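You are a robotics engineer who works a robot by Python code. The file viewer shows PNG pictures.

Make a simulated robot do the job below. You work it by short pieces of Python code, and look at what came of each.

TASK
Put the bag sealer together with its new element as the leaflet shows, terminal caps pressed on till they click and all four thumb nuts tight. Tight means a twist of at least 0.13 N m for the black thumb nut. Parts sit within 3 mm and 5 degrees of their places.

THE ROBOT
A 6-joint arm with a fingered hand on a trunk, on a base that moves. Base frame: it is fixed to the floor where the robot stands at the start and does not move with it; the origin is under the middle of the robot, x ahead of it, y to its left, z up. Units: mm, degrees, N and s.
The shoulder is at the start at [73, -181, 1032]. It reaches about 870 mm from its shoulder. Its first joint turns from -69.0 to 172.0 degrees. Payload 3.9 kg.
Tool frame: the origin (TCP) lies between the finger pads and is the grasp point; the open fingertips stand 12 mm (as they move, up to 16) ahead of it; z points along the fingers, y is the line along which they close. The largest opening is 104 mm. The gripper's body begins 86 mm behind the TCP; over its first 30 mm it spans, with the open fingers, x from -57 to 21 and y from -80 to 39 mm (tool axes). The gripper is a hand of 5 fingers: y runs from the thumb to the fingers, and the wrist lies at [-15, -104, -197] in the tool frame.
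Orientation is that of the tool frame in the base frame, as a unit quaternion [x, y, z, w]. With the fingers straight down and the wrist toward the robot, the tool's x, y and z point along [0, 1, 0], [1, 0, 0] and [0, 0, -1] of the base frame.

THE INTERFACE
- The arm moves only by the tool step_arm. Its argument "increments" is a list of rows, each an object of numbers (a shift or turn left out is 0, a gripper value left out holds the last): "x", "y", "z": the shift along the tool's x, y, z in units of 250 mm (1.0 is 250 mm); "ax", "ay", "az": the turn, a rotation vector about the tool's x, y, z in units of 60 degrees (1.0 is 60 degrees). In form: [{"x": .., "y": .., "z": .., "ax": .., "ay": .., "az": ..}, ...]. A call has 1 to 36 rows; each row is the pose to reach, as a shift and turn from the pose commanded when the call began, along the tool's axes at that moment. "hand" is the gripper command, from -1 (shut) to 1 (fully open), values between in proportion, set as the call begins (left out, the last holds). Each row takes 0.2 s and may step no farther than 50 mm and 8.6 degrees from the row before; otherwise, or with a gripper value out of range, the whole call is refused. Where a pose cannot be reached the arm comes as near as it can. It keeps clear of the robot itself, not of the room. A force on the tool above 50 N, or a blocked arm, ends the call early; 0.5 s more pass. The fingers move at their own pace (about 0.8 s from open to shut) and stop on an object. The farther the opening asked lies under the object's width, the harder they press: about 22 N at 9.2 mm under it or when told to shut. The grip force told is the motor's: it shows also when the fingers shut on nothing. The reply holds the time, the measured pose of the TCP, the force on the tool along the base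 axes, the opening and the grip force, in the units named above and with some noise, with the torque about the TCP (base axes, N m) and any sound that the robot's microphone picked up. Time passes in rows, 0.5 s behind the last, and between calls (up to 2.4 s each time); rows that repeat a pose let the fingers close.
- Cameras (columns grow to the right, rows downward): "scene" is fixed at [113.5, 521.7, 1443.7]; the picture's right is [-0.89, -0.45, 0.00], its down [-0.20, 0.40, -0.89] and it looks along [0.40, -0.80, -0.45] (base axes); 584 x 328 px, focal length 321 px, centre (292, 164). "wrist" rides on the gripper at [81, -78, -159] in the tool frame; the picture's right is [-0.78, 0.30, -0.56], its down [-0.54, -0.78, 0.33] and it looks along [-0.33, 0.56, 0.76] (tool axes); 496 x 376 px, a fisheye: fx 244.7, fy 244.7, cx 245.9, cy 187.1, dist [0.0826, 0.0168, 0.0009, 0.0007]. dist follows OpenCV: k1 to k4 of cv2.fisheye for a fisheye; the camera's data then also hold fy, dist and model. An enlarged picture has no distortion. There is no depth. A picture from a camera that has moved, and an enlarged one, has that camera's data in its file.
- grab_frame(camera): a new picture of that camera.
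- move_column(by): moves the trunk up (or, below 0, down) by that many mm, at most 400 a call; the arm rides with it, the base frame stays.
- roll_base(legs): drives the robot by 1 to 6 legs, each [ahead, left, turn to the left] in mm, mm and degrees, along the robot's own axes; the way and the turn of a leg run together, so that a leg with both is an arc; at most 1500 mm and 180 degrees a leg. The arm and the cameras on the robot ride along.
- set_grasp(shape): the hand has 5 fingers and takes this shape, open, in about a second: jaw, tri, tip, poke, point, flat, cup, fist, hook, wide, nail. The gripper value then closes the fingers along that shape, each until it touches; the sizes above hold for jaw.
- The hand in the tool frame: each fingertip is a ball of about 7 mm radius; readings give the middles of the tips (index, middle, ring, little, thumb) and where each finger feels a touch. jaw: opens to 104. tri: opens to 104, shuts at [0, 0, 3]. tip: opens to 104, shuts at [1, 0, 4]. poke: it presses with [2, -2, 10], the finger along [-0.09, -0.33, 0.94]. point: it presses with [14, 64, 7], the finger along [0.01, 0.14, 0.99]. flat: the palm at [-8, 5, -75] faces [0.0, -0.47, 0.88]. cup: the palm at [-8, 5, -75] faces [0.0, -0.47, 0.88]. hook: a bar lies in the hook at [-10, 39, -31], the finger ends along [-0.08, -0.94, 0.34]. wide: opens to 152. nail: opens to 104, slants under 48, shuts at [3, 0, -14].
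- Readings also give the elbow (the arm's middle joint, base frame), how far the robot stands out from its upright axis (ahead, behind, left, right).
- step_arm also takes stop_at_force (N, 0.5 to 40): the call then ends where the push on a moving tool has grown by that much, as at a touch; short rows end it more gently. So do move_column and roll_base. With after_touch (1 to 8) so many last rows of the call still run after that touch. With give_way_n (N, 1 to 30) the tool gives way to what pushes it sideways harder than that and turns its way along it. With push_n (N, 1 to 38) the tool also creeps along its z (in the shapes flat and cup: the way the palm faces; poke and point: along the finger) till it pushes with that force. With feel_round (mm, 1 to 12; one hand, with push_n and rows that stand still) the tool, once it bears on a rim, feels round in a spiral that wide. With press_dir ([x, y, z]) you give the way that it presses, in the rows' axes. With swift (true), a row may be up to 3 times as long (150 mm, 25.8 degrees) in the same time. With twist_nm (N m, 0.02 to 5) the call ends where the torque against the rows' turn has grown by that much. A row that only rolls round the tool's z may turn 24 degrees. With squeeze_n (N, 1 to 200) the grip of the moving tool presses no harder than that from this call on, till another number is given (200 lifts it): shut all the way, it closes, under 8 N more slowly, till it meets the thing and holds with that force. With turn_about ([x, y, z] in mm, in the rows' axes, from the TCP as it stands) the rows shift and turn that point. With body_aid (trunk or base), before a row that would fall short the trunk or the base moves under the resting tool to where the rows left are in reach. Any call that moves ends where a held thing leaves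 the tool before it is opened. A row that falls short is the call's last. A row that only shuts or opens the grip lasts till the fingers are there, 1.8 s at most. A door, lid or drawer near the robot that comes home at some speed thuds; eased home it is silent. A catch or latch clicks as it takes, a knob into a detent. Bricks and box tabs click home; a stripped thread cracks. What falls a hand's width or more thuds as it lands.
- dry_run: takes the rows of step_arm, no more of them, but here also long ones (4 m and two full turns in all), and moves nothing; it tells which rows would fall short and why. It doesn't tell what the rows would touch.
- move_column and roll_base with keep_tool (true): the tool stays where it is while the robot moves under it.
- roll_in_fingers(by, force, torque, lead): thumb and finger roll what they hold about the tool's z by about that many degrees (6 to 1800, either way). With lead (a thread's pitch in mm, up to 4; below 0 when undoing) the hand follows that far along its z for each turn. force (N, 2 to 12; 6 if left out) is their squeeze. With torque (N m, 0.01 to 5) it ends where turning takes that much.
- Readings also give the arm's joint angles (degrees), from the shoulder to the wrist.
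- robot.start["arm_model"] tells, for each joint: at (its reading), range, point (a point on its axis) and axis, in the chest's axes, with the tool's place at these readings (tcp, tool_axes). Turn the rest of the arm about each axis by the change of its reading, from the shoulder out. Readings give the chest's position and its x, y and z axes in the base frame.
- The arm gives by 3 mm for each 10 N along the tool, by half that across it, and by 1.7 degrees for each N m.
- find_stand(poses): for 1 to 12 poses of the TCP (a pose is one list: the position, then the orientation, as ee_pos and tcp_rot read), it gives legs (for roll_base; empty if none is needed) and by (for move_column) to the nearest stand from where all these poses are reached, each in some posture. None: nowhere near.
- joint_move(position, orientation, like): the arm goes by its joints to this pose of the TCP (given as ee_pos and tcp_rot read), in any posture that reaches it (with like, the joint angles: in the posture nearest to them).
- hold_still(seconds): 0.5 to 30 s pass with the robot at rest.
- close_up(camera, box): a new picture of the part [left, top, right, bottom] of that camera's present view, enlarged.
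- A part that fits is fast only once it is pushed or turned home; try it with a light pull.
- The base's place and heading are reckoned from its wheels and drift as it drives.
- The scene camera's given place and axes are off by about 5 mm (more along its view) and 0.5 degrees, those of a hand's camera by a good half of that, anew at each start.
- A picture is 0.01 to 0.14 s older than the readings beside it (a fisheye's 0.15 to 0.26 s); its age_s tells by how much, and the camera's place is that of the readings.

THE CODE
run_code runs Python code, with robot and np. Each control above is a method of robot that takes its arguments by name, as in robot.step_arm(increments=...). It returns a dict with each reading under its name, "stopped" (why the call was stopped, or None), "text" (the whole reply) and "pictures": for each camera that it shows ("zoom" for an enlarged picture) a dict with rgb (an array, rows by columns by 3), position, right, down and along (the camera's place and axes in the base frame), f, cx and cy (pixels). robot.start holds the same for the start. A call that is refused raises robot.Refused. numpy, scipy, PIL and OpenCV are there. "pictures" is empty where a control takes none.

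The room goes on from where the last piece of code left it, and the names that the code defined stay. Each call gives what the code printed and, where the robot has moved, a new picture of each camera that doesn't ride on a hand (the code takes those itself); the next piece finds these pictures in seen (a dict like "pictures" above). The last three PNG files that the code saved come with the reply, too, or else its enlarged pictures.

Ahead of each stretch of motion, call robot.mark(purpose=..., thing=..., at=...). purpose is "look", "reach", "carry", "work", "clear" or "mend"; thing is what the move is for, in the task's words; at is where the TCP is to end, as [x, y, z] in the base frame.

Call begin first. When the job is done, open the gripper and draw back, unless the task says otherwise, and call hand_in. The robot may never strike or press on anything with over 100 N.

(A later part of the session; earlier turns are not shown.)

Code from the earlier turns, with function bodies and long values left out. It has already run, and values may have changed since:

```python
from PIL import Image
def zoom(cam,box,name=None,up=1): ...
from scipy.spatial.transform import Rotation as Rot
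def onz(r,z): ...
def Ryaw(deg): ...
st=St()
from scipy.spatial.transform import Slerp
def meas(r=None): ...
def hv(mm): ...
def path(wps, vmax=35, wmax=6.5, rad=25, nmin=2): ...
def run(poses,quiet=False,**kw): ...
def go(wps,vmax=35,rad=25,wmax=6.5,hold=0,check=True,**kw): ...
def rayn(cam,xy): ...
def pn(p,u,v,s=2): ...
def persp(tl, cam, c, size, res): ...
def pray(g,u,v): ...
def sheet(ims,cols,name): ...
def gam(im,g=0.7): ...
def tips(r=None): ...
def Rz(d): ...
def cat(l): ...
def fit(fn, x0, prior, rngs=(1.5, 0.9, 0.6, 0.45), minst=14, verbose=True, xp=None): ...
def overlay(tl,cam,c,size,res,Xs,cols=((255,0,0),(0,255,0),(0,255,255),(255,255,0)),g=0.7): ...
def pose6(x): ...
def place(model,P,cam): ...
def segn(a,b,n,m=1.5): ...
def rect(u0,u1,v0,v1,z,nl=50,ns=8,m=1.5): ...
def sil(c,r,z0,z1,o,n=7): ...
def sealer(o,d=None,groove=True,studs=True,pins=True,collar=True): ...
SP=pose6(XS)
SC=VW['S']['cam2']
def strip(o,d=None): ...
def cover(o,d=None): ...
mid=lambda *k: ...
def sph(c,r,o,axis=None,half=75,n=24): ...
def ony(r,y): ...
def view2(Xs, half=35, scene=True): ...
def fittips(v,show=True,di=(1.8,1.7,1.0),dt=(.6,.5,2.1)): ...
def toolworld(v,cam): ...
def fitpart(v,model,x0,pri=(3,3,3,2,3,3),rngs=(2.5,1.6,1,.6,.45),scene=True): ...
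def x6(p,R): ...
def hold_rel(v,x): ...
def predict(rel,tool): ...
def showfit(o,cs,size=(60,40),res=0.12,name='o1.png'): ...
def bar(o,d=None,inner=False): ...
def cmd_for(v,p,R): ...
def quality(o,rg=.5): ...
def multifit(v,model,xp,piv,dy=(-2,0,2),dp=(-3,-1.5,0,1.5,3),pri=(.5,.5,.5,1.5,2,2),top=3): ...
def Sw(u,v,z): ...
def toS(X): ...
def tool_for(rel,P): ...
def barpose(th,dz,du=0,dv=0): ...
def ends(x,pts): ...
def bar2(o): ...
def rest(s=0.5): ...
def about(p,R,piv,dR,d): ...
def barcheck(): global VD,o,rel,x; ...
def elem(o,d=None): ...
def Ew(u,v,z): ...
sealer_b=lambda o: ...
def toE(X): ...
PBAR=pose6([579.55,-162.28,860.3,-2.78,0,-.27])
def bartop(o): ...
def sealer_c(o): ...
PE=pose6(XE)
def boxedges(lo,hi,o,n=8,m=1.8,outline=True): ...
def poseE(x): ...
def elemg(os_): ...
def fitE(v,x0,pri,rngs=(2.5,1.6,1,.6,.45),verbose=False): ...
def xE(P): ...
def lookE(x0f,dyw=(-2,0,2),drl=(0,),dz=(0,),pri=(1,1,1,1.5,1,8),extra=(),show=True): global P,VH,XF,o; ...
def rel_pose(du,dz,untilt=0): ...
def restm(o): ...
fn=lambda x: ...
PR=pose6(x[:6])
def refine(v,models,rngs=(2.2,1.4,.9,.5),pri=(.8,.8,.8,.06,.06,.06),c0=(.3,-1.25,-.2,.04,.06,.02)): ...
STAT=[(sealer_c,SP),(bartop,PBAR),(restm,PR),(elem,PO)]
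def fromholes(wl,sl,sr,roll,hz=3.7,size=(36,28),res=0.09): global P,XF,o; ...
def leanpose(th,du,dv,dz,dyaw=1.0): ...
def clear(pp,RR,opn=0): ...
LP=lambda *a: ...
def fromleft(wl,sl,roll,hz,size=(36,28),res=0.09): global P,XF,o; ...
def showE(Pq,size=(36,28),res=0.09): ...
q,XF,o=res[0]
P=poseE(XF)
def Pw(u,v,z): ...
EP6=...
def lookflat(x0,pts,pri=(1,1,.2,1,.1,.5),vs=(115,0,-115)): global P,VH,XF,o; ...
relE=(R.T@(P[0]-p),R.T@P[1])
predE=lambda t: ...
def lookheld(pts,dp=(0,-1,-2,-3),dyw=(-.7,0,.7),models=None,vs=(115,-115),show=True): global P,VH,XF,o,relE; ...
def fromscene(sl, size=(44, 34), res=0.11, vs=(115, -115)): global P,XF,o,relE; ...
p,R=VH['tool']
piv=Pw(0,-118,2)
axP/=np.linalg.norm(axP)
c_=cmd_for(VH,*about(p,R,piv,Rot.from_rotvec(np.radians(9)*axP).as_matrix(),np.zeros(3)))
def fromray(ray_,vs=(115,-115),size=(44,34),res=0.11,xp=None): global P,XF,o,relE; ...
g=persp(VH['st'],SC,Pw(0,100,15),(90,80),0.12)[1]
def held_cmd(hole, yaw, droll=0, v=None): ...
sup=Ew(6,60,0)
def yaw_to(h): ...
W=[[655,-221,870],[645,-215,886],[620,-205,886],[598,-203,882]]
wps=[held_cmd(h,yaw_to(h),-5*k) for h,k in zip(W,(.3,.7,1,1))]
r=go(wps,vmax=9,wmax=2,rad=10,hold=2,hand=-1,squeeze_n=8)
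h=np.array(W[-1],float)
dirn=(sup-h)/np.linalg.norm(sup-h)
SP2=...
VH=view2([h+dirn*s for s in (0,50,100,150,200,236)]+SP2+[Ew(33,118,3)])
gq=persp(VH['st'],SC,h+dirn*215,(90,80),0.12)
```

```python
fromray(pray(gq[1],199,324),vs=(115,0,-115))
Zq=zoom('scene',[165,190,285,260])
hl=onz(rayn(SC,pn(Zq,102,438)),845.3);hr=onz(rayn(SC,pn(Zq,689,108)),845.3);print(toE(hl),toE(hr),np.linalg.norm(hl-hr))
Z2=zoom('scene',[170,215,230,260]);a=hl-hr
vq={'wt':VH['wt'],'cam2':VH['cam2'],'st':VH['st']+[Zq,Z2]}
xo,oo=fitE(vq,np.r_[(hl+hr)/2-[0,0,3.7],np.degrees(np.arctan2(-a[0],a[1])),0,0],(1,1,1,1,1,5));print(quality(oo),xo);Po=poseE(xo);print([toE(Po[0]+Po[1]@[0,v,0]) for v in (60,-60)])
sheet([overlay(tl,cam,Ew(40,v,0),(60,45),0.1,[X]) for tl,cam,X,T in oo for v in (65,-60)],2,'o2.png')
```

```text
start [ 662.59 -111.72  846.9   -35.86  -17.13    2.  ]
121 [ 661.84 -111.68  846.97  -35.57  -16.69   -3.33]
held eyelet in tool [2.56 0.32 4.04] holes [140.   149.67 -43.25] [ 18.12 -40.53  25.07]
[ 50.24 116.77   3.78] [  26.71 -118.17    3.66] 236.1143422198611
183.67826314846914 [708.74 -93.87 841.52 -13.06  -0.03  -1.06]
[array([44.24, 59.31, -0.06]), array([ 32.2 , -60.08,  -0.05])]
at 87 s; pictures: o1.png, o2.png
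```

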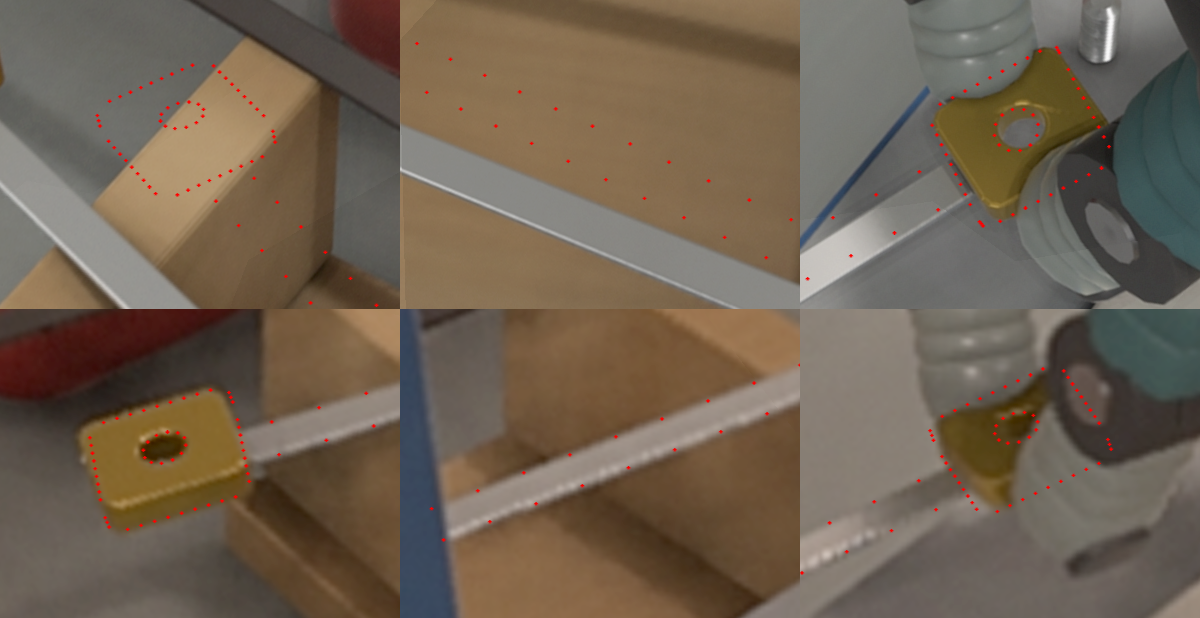

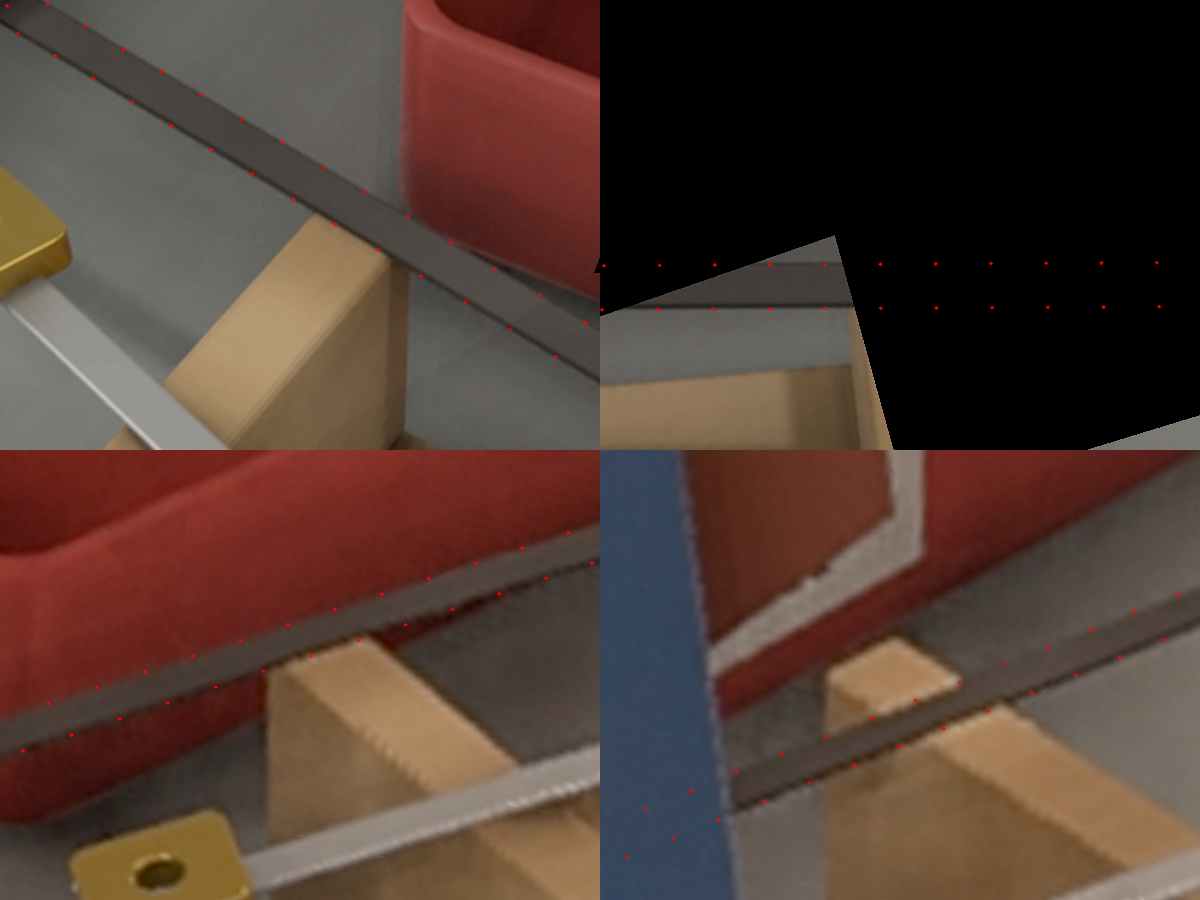

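```python
PO=poseE(xo);STAT=[(sealer_c,SP),(bartop,PBAR),(restm,PR),(elem,PO)]
def fitheld(yaws,pitchf,vs=(115,0,-115),hole=None):
    global XF,P,o,relE
    p,R=VH['tool'];hr=p+R@(HT if hole is None else hole);res=[]
    for yw in yaws:
        for pt in pitchf(hr,yw):
            x0=np.r_[0,0,0,yw,pt,0];x0[:3]=hr-poseE(x0)[1]@[0,-118,0]
            x,o=fitE(VH,x0,(1.5,1,1.5,1,1,5),rngs=(2.2,1.4,.8,.45));res.append((quality(o),x,o))
    res.sort(key=lambda t:-t[0])
    for q,x,o in res[:3]:print(round(q),x)
    q,XF,o=res[0];P=poseE(XF);showfit(o,[Pw(0,v,0) for v in vs],(44,34),0.11)
    relE=(R.T@(P[0]-p),R.T@P[1]);print('held hole in tool',R.T@(Pw(0,-118,0)-p),'holes',toS(Pw(0,118,0)),toS(Pw(0,-118,0)))
HT=np.array([3.0,0.5,5.3])
def p_upright(hr,yw):
    d=Rz(yw)@[0,1,0];s=(55-toE(hr)[1])/(d@PE[1][:,1]);return [np.degrees(np.arctan2(841.6-hr[2],s+dd)) for dd in (0,8)]
fitheld(np.arange(-32,-23,1.0),p_upright);print(toE(Pw(0,65,0)))
```

```text
257 [ 650.73 -101.83  858.39  -28.21  -10.99   -0.91]
257 [ 650.74 -101.83  858.39  -28.21  -10.99   -0.89]
257 [ 650.74 -101.82  858.39  -28.21  -10.99   -0.9 ]
held hole in tool [1.38 0.31 5.77] holes [117.03 168.53 -20.31] [ 18.02 -40.83  25.09]
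[ 4.48 43.96  4.61]
at 87 s; pictures: o1.png
```

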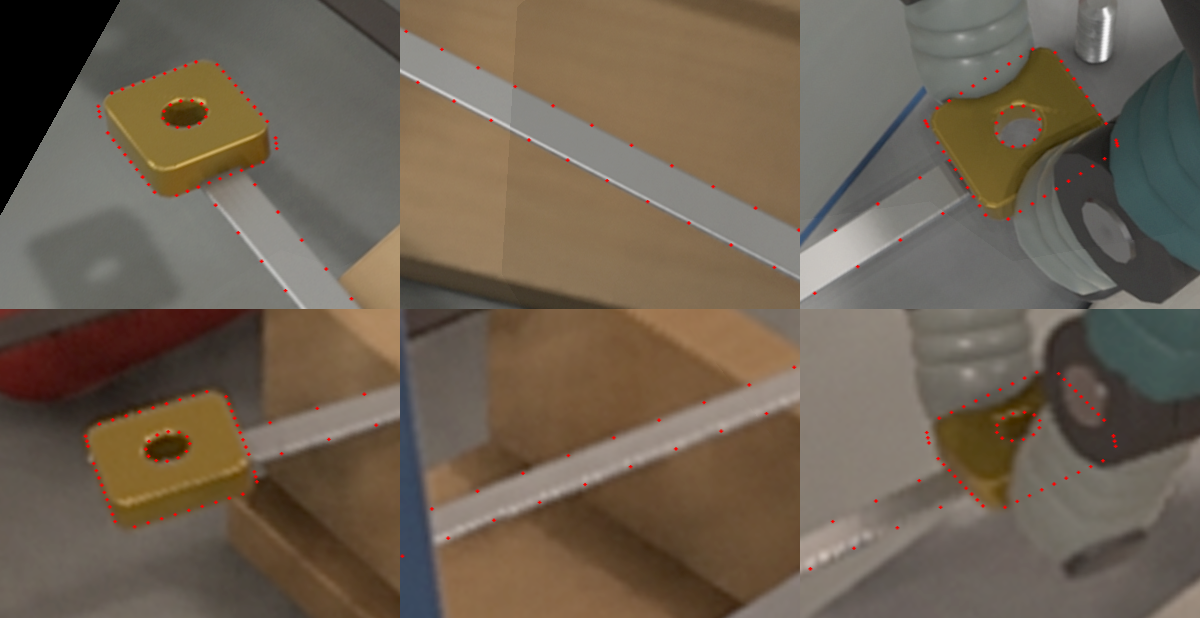

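```python
wps=[held_cmd(Sw(*h),y) for h,y in (((11,-65,21.5),-25.7),((5,-92,20.5),-23),((0,-118,21.5),-20.3))]
r=go(wps,vmax=9,wmax=2,rad=10,hold=2);print(r['fingertips'],r['joint angles'])
def line_pts(h,yw,pt): return [h+poseE([0,0,0,yw,pt,0])[1]@[0,s,0] for s in (0,50,100,150,200,236)]
SP3=[Sw(0,118,5),Sw(26,70,5),Sw(-26,70,5),Sw(20,20,0),Sw(-20,20,0),Sw(20,-30,0),Sw(-20,-30,0),Sw(26,-70,0),Sw(-26,-70,0),Sw(-30,-130,0)]
VH=view2(line_pts(Sw(0,-118,20),-20.3,-9)+SP3);refine(VH,STAT[:3])
def p_edge(hr,yw):
    s=toS(hr);a=np.radians(-2.85-yw);d=(40+2.5-s[0])/np.sin(a);return [np.degrees(np.arctan2(-s[2],d))+e for e in (0,1)]
HT=np.array([1.5,0.3,5.7]);fitheld(np.arange(-24,-16,1.0),p_edge)
```

```text
t 89.9 pos [573.5, -282.3, 882.1] F [-0.6, 0.1, 0.0] T [-0.02, 0.03, -0.03] w 6.6 g 7.9 stop None
    ['mean force: [-0.28, 0.27, -0.04]', 'touch: [[-0.7, 6.7, 4.0], -, -, -, [0.4, -7.8, 3.1]]', "joints allow a turn about the tool's z of: [90.0, -50.0]"]
[[1.0, 11.2, 5.2], [-8.1, -1.7, -58.0], [-25.4, -4.3, -64.5], [-37.1, -4.1, -70.3], [-0.2, -12.9, 3.4]] [17.3, 36.2, 0.0, 70.0, 32.4, -50.2, 16.6]
cam 204 [-0.08, 0.61, 0.02, 0.34, 0.06, 0.07] tool [ 574.11 -281.96  882.25] meas [ 573.5 -282.3  882.1] cmd [ 571.89 -282.96  882.56]
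213 [ 612.66 -169.52  861.01  -18.68   -7.81    3.11]
213 [ 612.65 -169.52  861.01  -18.68   -7.82    3.13]
213 [ 612.65 -169.52  861.02  -18.68   -7.81    3.14]
held hole in tool [1.12 0.16 5.46] holes [ 64.68 106.82 -11.01] [   1.07 -118.14   21.32]
at 90 s; pictures: scene, o1.png
```

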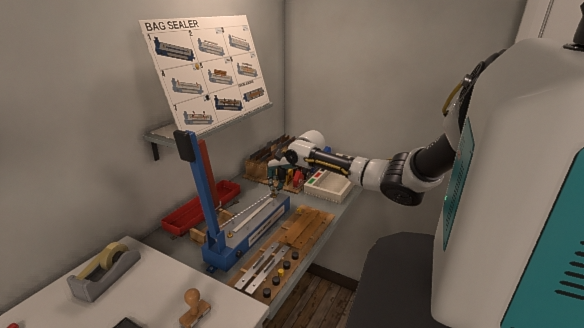

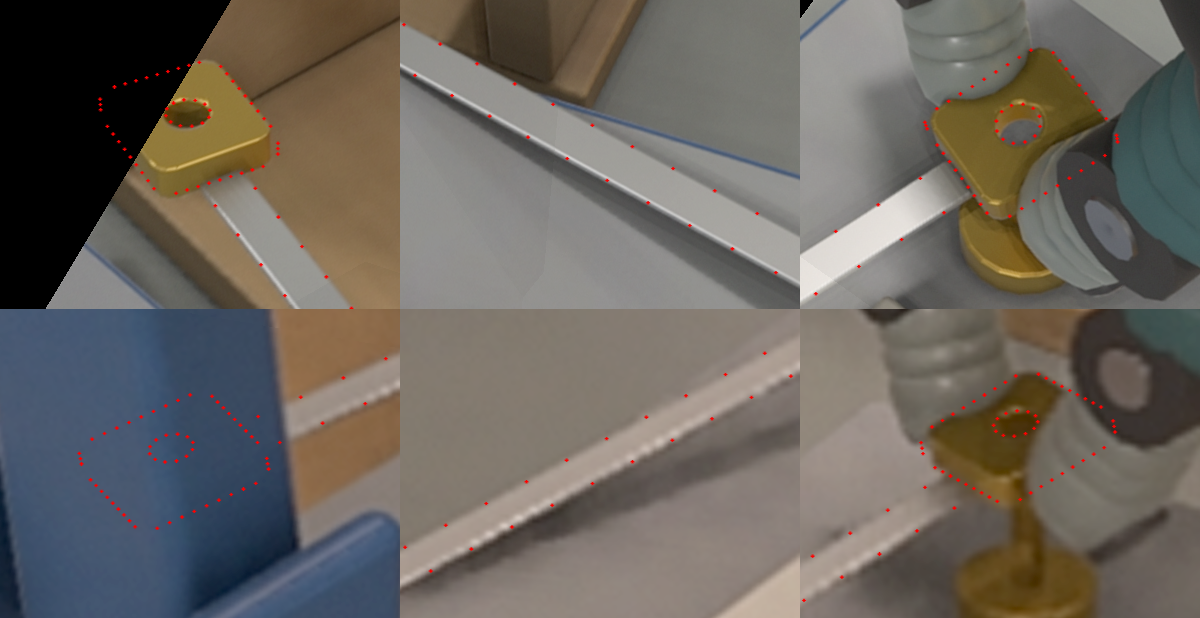

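```python
wps=[held_cmd(Sw(-0.1,-118,20),-20.2,-2),held_cmd(Sw(-0.1,-118,9),-20.2,-2)]
r=go(wps,vmax=2.5,wmax=1,rad=1,hold=2,stop_at_force=3,check=False);print(r['fingertips'])
VH=view2(line_pts(Sw(0,-118,9),-20.3,-4)+SP3);refine(VH,STAT[:3])
fitheld(np.arange(-23,-17,1.0),p_edge)
```

```text
t 92.5 pos [572.0, -282.3, 870.5] F [1.3, -1.0, 0.8] T [0.01, -0.04, 0.01] w 6.6 g 8.4 stop None
    ['mean force: [0.02, 0.25, 0.17]', 'touch: [[0.4, 7.3, 3.6], -, -, -, [0.2, -6.2, 3.3]]', "joints allow a turn about the tool's z of: [90.0, -50.0]"]
[[1.0, 11.2, 5.2], [-8.1, -1.7, -58.0], [-25.4, -4.3, -64.5], [-37.1, -4.1, -70.3], [-0.2, -12.9, 3.4]]
cam 202 [0.21, -0.31, -0.61, 0.35, 0.04, 0.06] tool [ 572.66 -282.31  870.22] meas [ 572.  -282.3  870.5] cmd [ 570.57 -282.68  870.21]
191 [ 612.64 -169.17  858.34  -19.14   -3.32    3.05]
191 [ 612.64 -169.17  858.34  -19.15   -3.34    2.9 ]
190 [ 612.63 -169.18  858.34  -19.12   -3.31    3.05]
held hole in tool [1.37 0.11 5.37] holes [ 65.83 107.77  -4.48] [  -0.18 -118.38    9.44]
at 93 s; pictures: scene, o1.png
```

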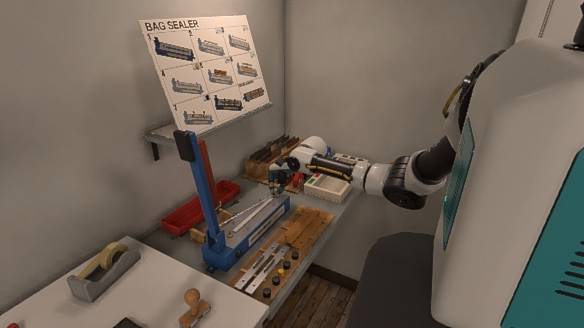

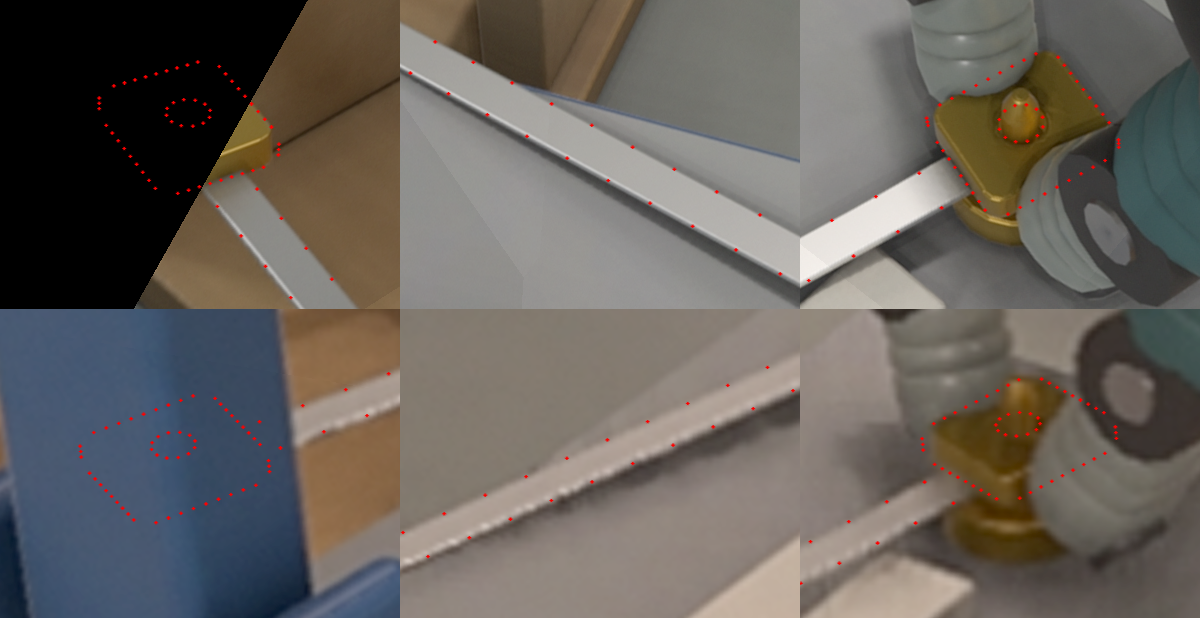

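```python
c_=held_cmd(Sw(0,-118.2,8.2),XF[3]-1.4,0)
r=go([c_],vmax=1.5,wmax=.8,hold=1,check=False,quiet=True)
robot.mark(purpose='clear',thing='new element',at=[572,-282,895])
r=run([(st.p,st.R)]*2+[(st.p+[0,0,dz],st.R) for dz in (1,4,9,16,22,26)],hand=hv(19));print(r['fingertips'])
VH=view2(line_pts(Sw(0,-118,5),-20.5,-2)+SP3);refine(VH,STAT[:3])
p,R=VH['tool'];fitheld(np.arange(-23,-17,1.0),p_edge,hole=R.T@(Sw(0,-118,5.2)-p))
```

```text
t 96.2 pos [571.8, -282.2, 897.0] F [0.4, -0.6, -0.8] T [0.02, -0.02, 0.02] w 19.8 g 0.1 stop None
    ["joints allow a turn about the tool's z of: [90.0, -60.0]"]
[[0.2, 17.8, 3.9], [-9.6, -4.0, -47.2], [-24.4, -8.2, -54.9], [-35.7, -7.6, -61.3], [-0.6, -19.1, 3.1]]
cam 211 [-0.29, 2.06, 1.35, 0.25, 0.06, 0.11] tool [ 572.28 -282.56  894.59] meas [ 571.8 -282.2  897. ] cmd [ 570.71 -282.47  894.98]
209 [ 616.97 -170.73  856.66  -21.64   -2.81    8.69]
209 [ 616.96 -170.74  856.66  -21.64   -2.81    8.63]
209 [ 616.97 -170.74  856.66  -21.64   -2.81    8.61]
held hole in tool [-2.72 -2.56 32.03] holes [ 75.14 104.93  -5.16] [  -0.71 -118.23    6.72]
at 96 s; pictures: scene, o1.png
```

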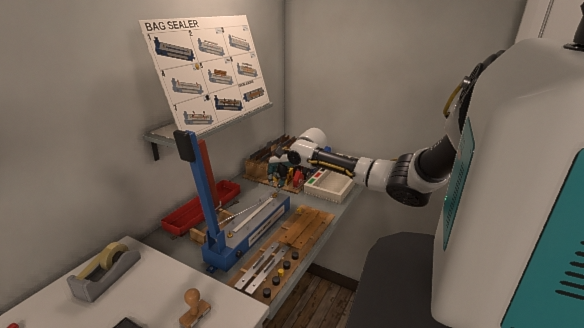

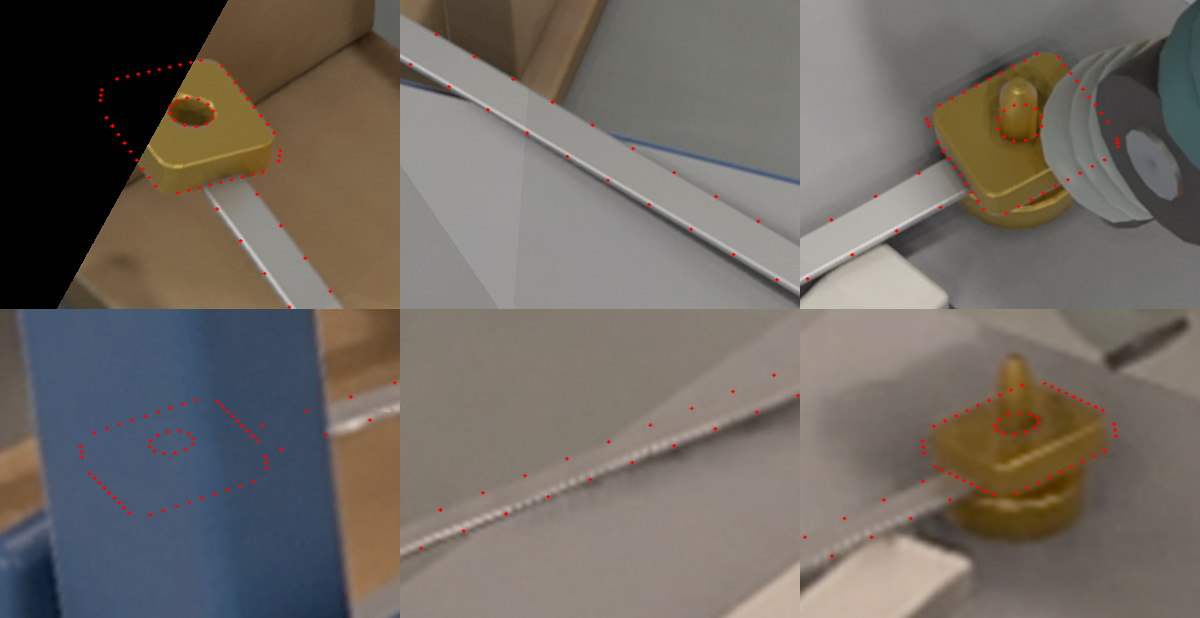

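```python
eL=Pw(0,118,1.9);XF1=XF.copy()
Rg=Rz(XF[3])@Rot.from_euler('y',5,degrees=True).as_matrix()@Rot.from_euler('x',30,degrees=True).as_matrix()@Ryaw(-3)
PIN=np.array([1.5,0.4,3.2]);tp=eL-Rg@PIN;print(tp,'cam',tp+Rg@[85,-85,-169],'wrist',tp+Rg@[-15,-104,-197])
p_=tp-[1.6,0.3,0.2]
robot.mark(purpose='reach',thing='new element',at=tp.round().tolist())
Rm=Slerp([0,1],Rot.from_matrix([st.R,Rg]))
wps=[((st.p+p_)/2*[1,1,0]+[0,0,900],Rm(.8).as_matrix()),(p_+[-4,-10,40],Rg),(p_+[0,0,14],Rg)]
print([ (p+R@[85,-85,-169]).round().tolist() for p,R in path(wps,26,6.5,16)])
r=go(wps,vmax=26,rad=16,hold=3);print(r['fingertips'],r['joint angles'])
EP7=[Pw(0,v,2) for v in (118,80,40,-118)]+[Sw(0,118,5),Sw(26,70,5),Sw(-26,70,5),Sw(30,150,0),Sw(-30,150,0),Sw(35,110,0),Sw(-30,110,0),Sw(0,70,0),Ew(0,60,0),Ew(35,60,0),Ew(48,118,0),Sw(20,20,0),Sw(-20,20,0)]
def lookL(x0,pts,pri=(1,1,1,.5,.5,4),vs=(115,0,-115)):
    global VH,XF,P,o
    VH=view2(pts);refine(VH,STAT)
    XF,o=fitE(VH,x0,pri);P=poseE(XF);print(round(quality(o)),XF)
    showfit(o,[Pw(0,v,0) for v in vs],(44,34),0.11)
    p,R=VH['tool'];ft=np.array(st.r['fingertips']);f=lambda X:P[1].T@(X-P[0])-[0,118,0]
    print('pinch',f(p+R@PIN),'index',f(p+R@(ft[0]+[1.2,1.5,-1.1])),'thumb',f(p+R@(ft[4]+[.5,1.2,0])),'holes',toS(Pw(0,118,0)),toS(Pw(0,-118,0)))
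lookL(XF,EP7)
```

```text
[659.38 -63.76 854.82] cam [ 597.75  -46.99 1052.12] wrist [ 536.56 -129.89 1029.14]
[[507.0, -186.0, 1071.0], [515.0, -177.0, 1077.0], [526.0, -166.0, 1083.0], [537.0, -155.0, 1089.0], [547.0, -145.0, 1093.0], [557.0, -128.0, 1095.0], [567.0, -108.0, 1094.0], [577.0, -88.0, 1093.0], [587.0, -68.0, 1092.0], [593.0, -54.0, 1083.0], [595.0, -49.0, 1070.0], [596.0, -47.0, 1066.0]]
t 99.3 pos [660.1, -65.0, 869.7] F [-0.6, -0.3, -0.1] T [-0.02, -0.02, 0.01] w 19.8 g 0.1 stop None
    ['mean force: [-0.01, 0.23, -0.16]', "joints allow a turn about the tool's z of: [60.0, -40.0]"]
[[0.2, 17.8, 3.9], [-9.6, -4.0, -47.2], [-24.4, -8.2, -54.9], [-35.7, -7.6, -61.3], [-0.6, -19.1, 3.1]] [30.9, 14.6, 0.0, 61.0, 25.7, -54.1, 28.1]
cam 200 [0.19, -0.73, 0.08, 0.05, 0.04, 0.07] tool [660.48 -64.21 870.26] meas [660.1 -65.  869.7] cmd [657.78 -64.06 868.62]
131 [ 617.03 -170.89  856.57  -21.59   -2.8     7.49]
pinch [-0.85 -0.65 17.4 ] index [18.02 -1.65 17.88] thumb [-19.19  -1.37  16.43] holes [ 75.13 104.8   -5.22] [  -0.54 -118.42    6.6 ]
at 99 s; pictures: scene, o1.png
```

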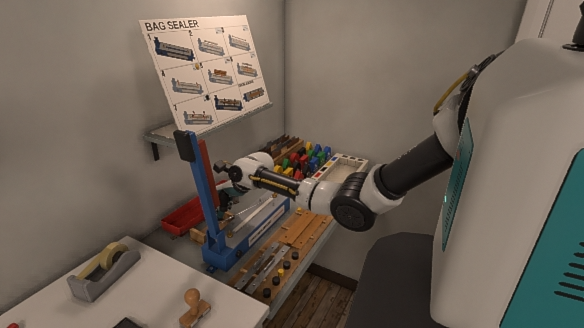

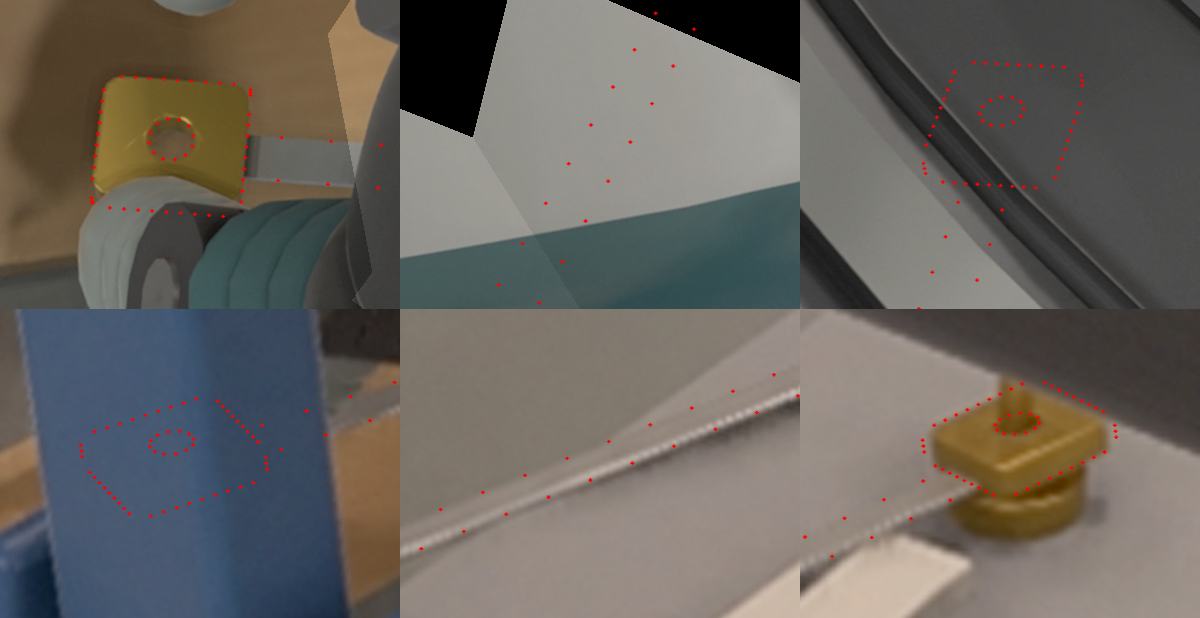

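```python
import dis
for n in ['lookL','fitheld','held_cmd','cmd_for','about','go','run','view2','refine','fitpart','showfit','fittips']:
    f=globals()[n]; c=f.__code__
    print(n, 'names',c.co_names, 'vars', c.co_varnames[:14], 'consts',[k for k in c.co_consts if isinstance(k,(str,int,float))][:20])
print(EP7)
out=lookL(XF,EP7)
print(type(out), XF)
```

```text
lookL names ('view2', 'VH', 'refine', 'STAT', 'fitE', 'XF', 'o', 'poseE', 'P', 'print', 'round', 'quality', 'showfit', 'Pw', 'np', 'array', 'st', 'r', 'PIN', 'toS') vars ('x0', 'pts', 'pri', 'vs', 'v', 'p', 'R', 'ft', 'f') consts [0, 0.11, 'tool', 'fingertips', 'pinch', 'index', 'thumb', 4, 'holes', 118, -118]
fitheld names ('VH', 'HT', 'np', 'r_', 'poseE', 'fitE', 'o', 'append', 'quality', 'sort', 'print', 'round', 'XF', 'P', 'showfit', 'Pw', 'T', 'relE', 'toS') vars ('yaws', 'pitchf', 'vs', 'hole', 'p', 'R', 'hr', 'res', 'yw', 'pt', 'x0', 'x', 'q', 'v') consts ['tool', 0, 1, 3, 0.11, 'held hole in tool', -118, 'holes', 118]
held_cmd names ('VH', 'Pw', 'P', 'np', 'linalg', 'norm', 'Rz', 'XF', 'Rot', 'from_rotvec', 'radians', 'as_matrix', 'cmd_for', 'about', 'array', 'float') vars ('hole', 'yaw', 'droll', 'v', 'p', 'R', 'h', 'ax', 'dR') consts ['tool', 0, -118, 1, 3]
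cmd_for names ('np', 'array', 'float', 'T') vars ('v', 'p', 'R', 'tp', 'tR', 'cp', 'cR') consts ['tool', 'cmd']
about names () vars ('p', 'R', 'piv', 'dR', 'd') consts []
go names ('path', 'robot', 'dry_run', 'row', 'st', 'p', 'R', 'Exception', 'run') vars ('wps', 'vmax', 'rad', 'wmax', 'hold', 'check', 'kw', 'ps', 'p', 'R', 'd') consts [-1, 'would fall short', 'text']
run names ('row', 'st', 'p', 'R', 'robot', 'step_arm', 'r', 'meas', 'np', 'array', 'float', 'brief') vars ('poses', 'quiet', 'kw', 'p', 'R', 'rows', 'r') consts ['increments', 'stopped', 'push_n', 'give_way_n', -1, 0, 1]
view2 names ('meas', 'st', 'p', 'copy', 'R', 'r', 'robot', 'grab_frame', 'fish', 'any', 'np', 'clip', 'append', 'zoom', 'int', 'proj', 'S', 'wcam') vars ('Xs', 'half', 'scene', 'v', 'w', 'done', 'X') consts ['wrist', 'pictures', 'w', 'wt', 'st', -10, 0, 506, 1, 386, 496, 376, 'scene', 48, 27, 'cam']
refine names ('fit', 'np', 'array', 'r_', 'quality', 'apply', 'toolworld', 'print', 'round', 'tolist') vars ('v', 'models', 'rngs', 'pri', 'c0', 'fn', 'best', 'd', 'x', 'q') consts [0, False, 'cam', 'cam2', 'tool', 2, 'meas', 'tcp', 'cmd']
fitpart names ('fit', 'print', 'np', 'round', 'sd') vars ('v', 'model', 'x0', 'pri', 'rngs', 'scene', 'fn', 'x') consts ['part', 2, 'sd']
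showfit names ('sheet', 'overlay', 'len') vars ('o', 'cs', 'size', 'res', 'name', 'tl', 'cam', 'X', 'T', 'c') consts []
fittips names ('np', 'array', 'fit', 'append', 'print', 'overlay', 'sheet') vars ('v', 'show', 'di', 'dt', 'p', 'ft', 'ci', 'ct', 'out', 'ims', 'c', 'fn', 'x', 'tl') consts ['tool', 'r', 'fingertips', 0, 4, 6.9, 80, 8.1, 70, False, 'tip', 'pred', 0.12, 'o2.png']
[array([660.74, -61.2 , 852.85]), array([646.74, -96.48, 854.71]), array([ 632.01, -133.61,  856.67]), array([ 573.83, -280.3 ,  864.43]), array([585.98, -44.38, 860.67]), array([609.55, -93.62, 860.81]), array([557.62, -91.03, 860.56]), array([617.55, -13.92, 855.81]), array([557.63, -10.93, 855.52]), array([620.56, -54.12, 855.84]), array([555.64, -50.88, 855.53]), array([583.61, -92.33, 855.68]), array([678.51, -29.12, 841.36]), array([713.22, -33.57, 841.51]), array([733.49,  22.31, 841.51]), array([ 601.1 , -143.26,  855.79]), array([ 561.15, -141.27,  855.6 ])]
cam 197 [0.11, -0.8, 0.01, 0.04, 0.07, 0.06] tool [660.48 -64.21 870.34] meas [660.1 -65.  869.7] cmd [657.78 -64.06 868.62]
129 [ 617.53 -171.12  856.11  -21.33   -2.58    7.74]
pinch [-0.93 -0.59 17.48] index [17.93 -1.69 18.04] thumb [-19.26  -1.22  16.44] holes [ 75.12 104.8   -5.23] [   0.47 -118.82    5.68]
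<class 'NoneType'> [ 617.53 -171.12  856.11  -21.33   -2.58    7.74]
at 99 s; pictures: o1.png
```

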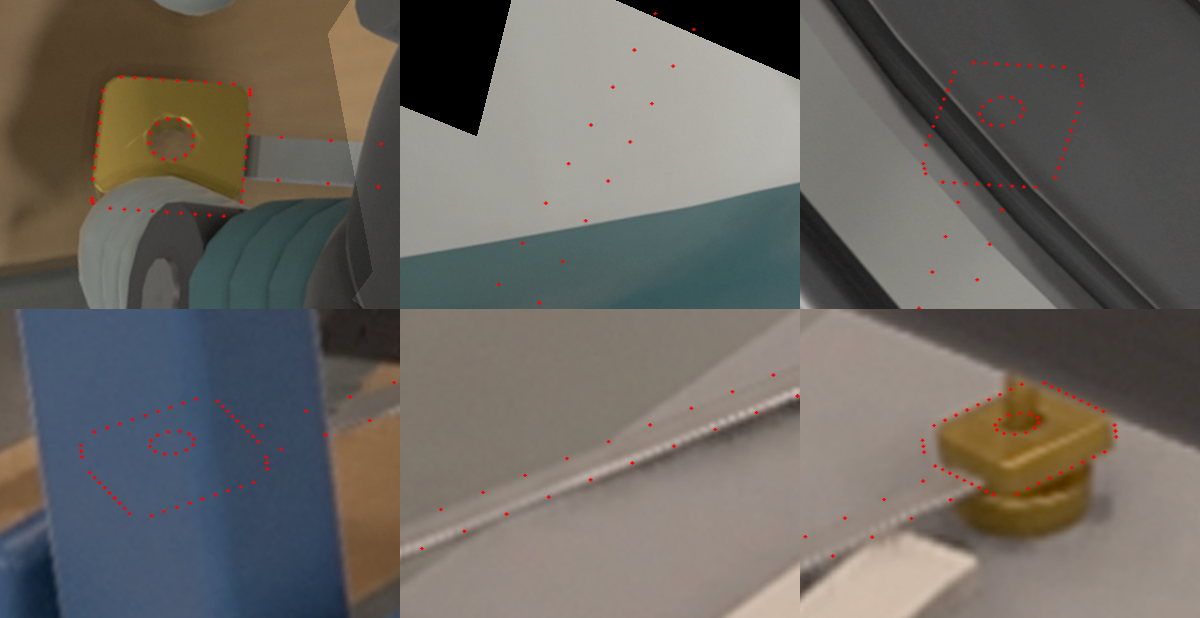

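```python
from PIL import Image
s=robot.grab_frame(camera='scene')['pictures']['scene']; w=robot.grab_frame(camera='wrist')['pictures']['wrist']
Image.fromarray(s['rgb']).resize((1168,656),Image.LANCZOS).save('a.png')
Image.fromarray(w['rgb']).resize((992,752),Image.LANCZOS).save('b.png')
print(P); print(np.array(st.r['fingertips']).round(1)); print(st.r['text'])
```

```text
(array([ 617.53, -171.12,  856.11]), array([[ 0.92,  0.36,  0.14],
       [-0.37,  0.93, -0.01],
       [-0.13, -0.04,  0.99]]))
[[  0.2  17.8   3.9]
 [ -9.6  -4.  -47.2]
 [-24.4  -8.2 -54.9]
 [-35.7  -7.6 -61.3]
 [ -0.6 -19.1   3.1]]
time_s: 99.3
ee_pos: [660.1, -65.0, 869.7]
tcp_rot: [0.819, 0.512, 0.182, -0.186]
wrist_force: [-0.6, -0.3, -0.1]
mean force: [-0.01, 0.23, -0.16]
torque: [-0.02, -0.02, 0.01]
width: 19.8
gripper_force: 0.1
shape: tip
fingertips: [[0.2, 17.8, 3.9], [-9.6, -4.0, -47.2], [-24.4, -8.2, -54.9], [-35.7, -7.6, -61.3], [-0.6, -19.1, 3.1]]
joint angles: [30.9, 14.6, 0.0, 61.0, 25.7, -54.1, 28.1]
elbow: [233.7, -42.2, 1077.9]
joints allow a turn about the tool's z of: [60.0, -40.0]
trunk travel left (down, up): [-439.0, 18.0]
robot x, y, heading: [19.5, 208.7, 3.4]
stands out: [660.0, 297.0, 284.0, 415.0]
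chest position: [-6.3, 205.4, 1335.9]
chest axes: [[0.9982, 0.0601, -0.0026], [-0.0601, 0.9982, 0.0028], [0.0028, -0.0026, 1.0]]
at 99 s; pictures: a.png, b.png
```

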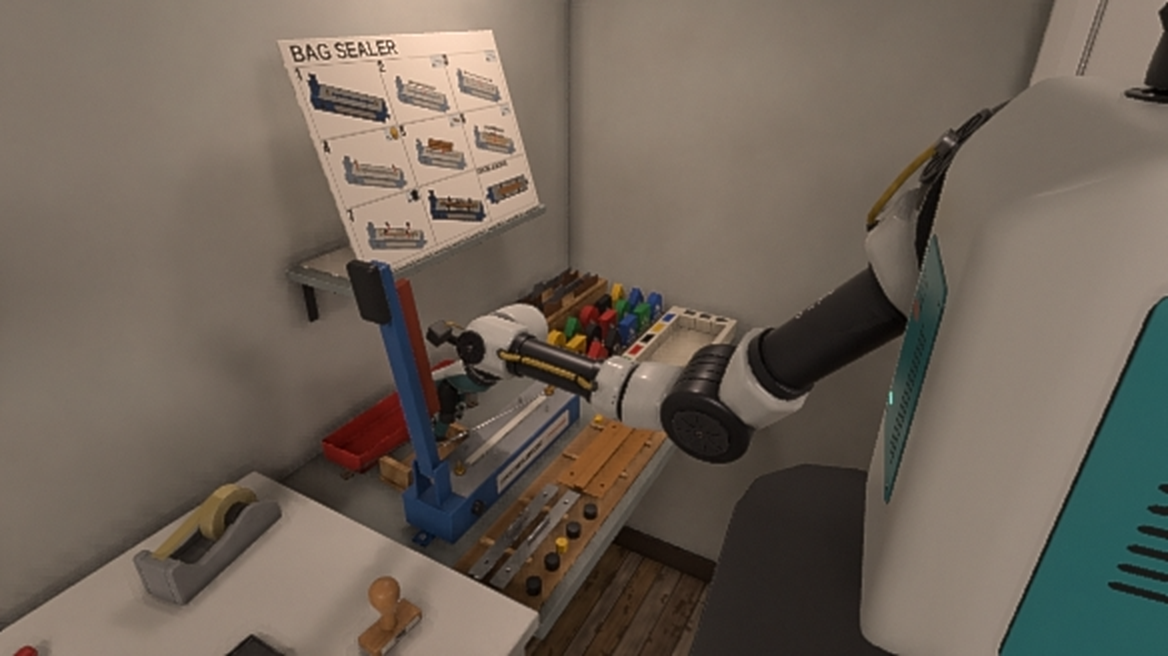

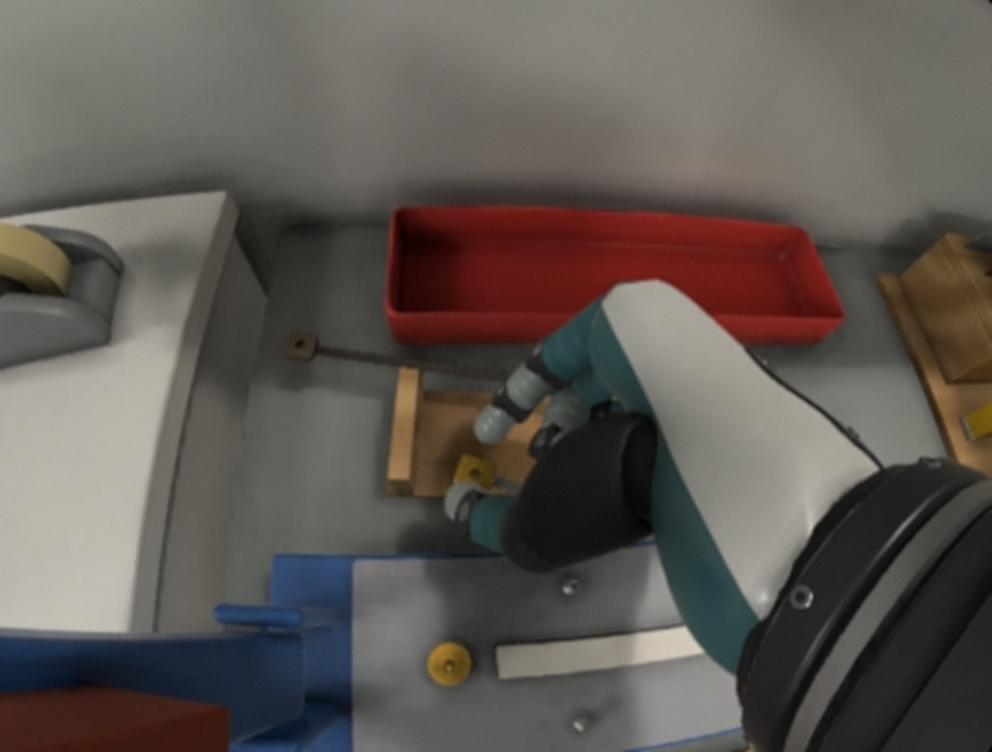

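```python
RE=P[1]
d=RE@np.array([0.9,0.6,-15.5])
print(d)
robot.mark(purpose='reach',thing='new element',at=(st.p+d).round(0).tolist())
go([(st.p+d,st.R)],vmax=8,hold=3,stop_at_force=3)
lookL(XF,EP7)
```

```text
[ -1.15   0.34 -15.49]
t 100.9 pos [657.9, -63.3, 852.4] F [-0.2, 0.7, -1.4] T [-0.03, 0.01, 0.04] w 19.8 g 0.1 stop None
    ['mean force: [-0.21, -0.04, 0.02]', "joints allow a turn about the tool's z of: [60.0, -40.0]"]
cam 197 [-0.85, -0.68, -0.41, 0.13, 0.07, -0.09] tool [659.37 -63.1  852.95] meas [657.9 -63.3 852.4] cmd [656.64 -63.72 853.12]
104 [ 618.51 -171.33  855.25  -20.99   -2.31    8.31]
pinch [-0.36  0.63  0.34] index [18.49 -0.59  1.15] thumb [-18.67   0.11  -0.93] holes [ 75.46 104.88  -5.53] [   2.12 -119.22    4.26]
at 101 s; pictures: scene, o1.png
```

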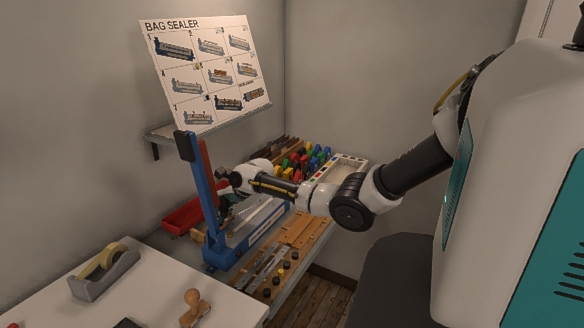

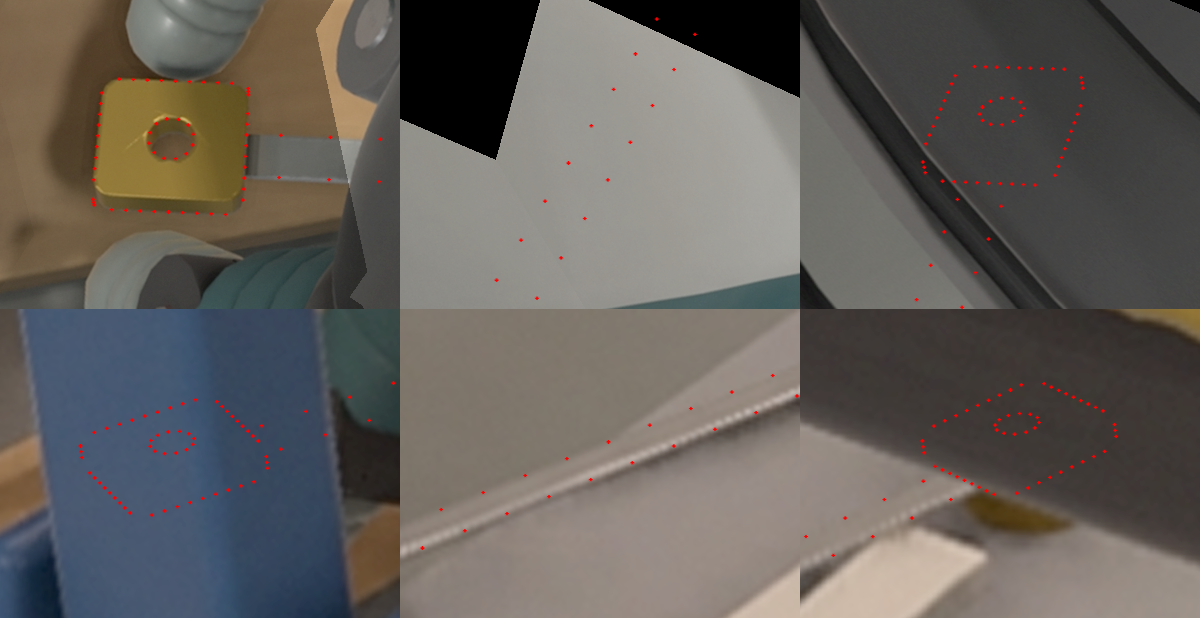

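```python
d=RE@np.array([0.3,-0.4,1.5])
go([(st.p+d,st.R)],vmax=8,hold=2)
XF=np.array([617.53,-171.12,856.11,-21.33,-2.58,7.74])
lookL(XF,EP7,pri=(0.5,0.5,0.3,0.3,0.15,2))
```

```text
t 102.0 pos [658.8, -65.3, 853.2] F [0.8, 0.2, -0.2] T [-0.03, 0.01, 0.01] w 19.8 g 0.1 stop None
    ['mean force: [0.12, -0.27, 0.66]', "joints allow a turn about the tool's z of: [60.0, -40.0]"]
cam 192 [-1.17, -0.95, -0.59, 0.06, 0.08, -0.13] tool [658.95 -63.99 853.99] meas [658.8 -65.3 853.2] cmd [656.98 -64.21 854.59]
112 [ 617.47 -171.02  856.2   -21.5    -2.74    8.13]
pinch [-0.52 -0.29  1.26] index [18.34 -1.33  2.01] thumb [-18.84  -0.97   0.04] holes [ 75.39 104.77  -5.47] [   0.07 -118.59    6.1 ]
at 102 s; pictures: scene, o1.png
```

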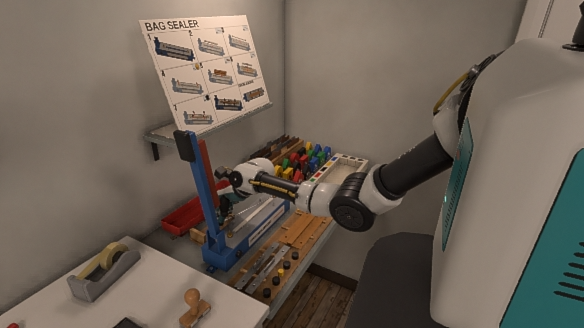

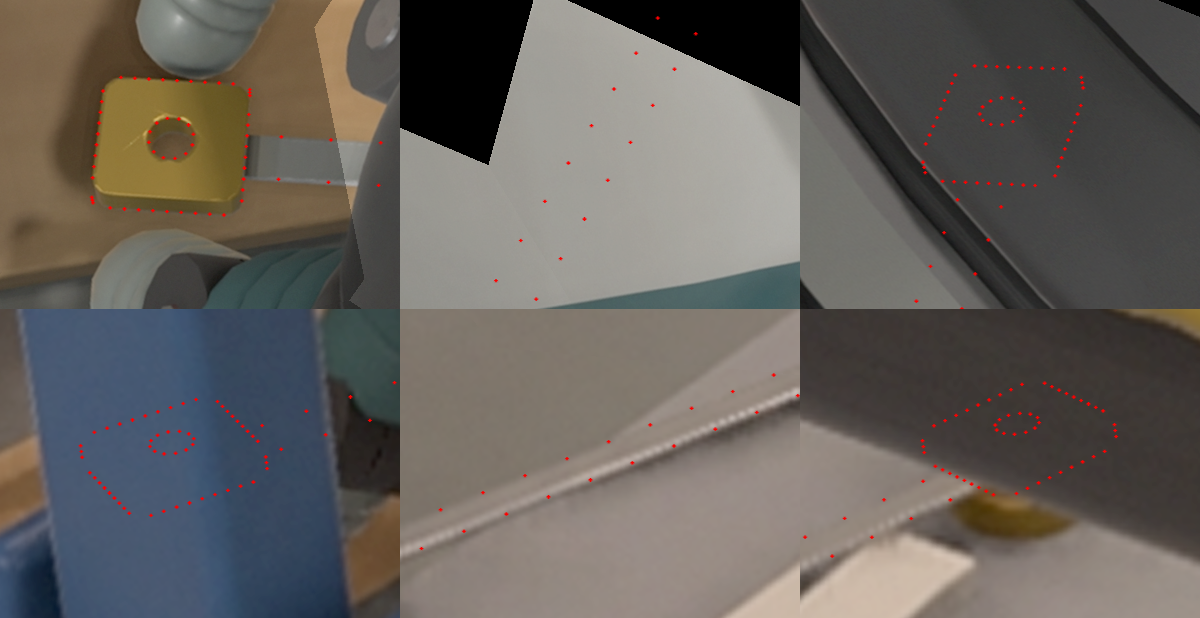

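```python
d=RE@np.array([0.2,0.0,0.6])
p=st.p+d
r=run([(p,st.R)]*9,hand=-1,squeeze_n=7)
tips()
lookL(XF,EP7,pri=(0.7,0.7,0.7,0.5,0.5,6))
```

```text
t 104.6 pos [658.9, -65.1, 854.2] F [0.0, -0.6, 0.3] T [0.02, 0.0, 0.01] w 11.6 g 7.6 stop None
    ['mean force: [-0.24, 0.1, 0.12]', 'touch: [[0.8, 6.7, 4.4], -, -, -, [-0.4, -8.3, 3.2]]', "joints allow a turn about the tool's z of: [60.0, -40.0]"]
cam 204 [-0.89, -0.95, -1.0, 0.13, 0.05, -0.2] tool [658.89 -63.52 854.82] meas [658.9 -65.1 854.2] cmd [657.25 -64.29 855.15]
99 [ 617.03 -170.5   857.09  -21.32   -2.6     7.15]
pinch [ 0.27 -0.18  1.02] index [12.51  0.29  1.04] thumb [-12.74  -0.31   1.07] holes [ 74.59 105.39  -4.28] [  -0.05 -118.22    6.71]
at 105 s; pictures: scene, o1.png
```

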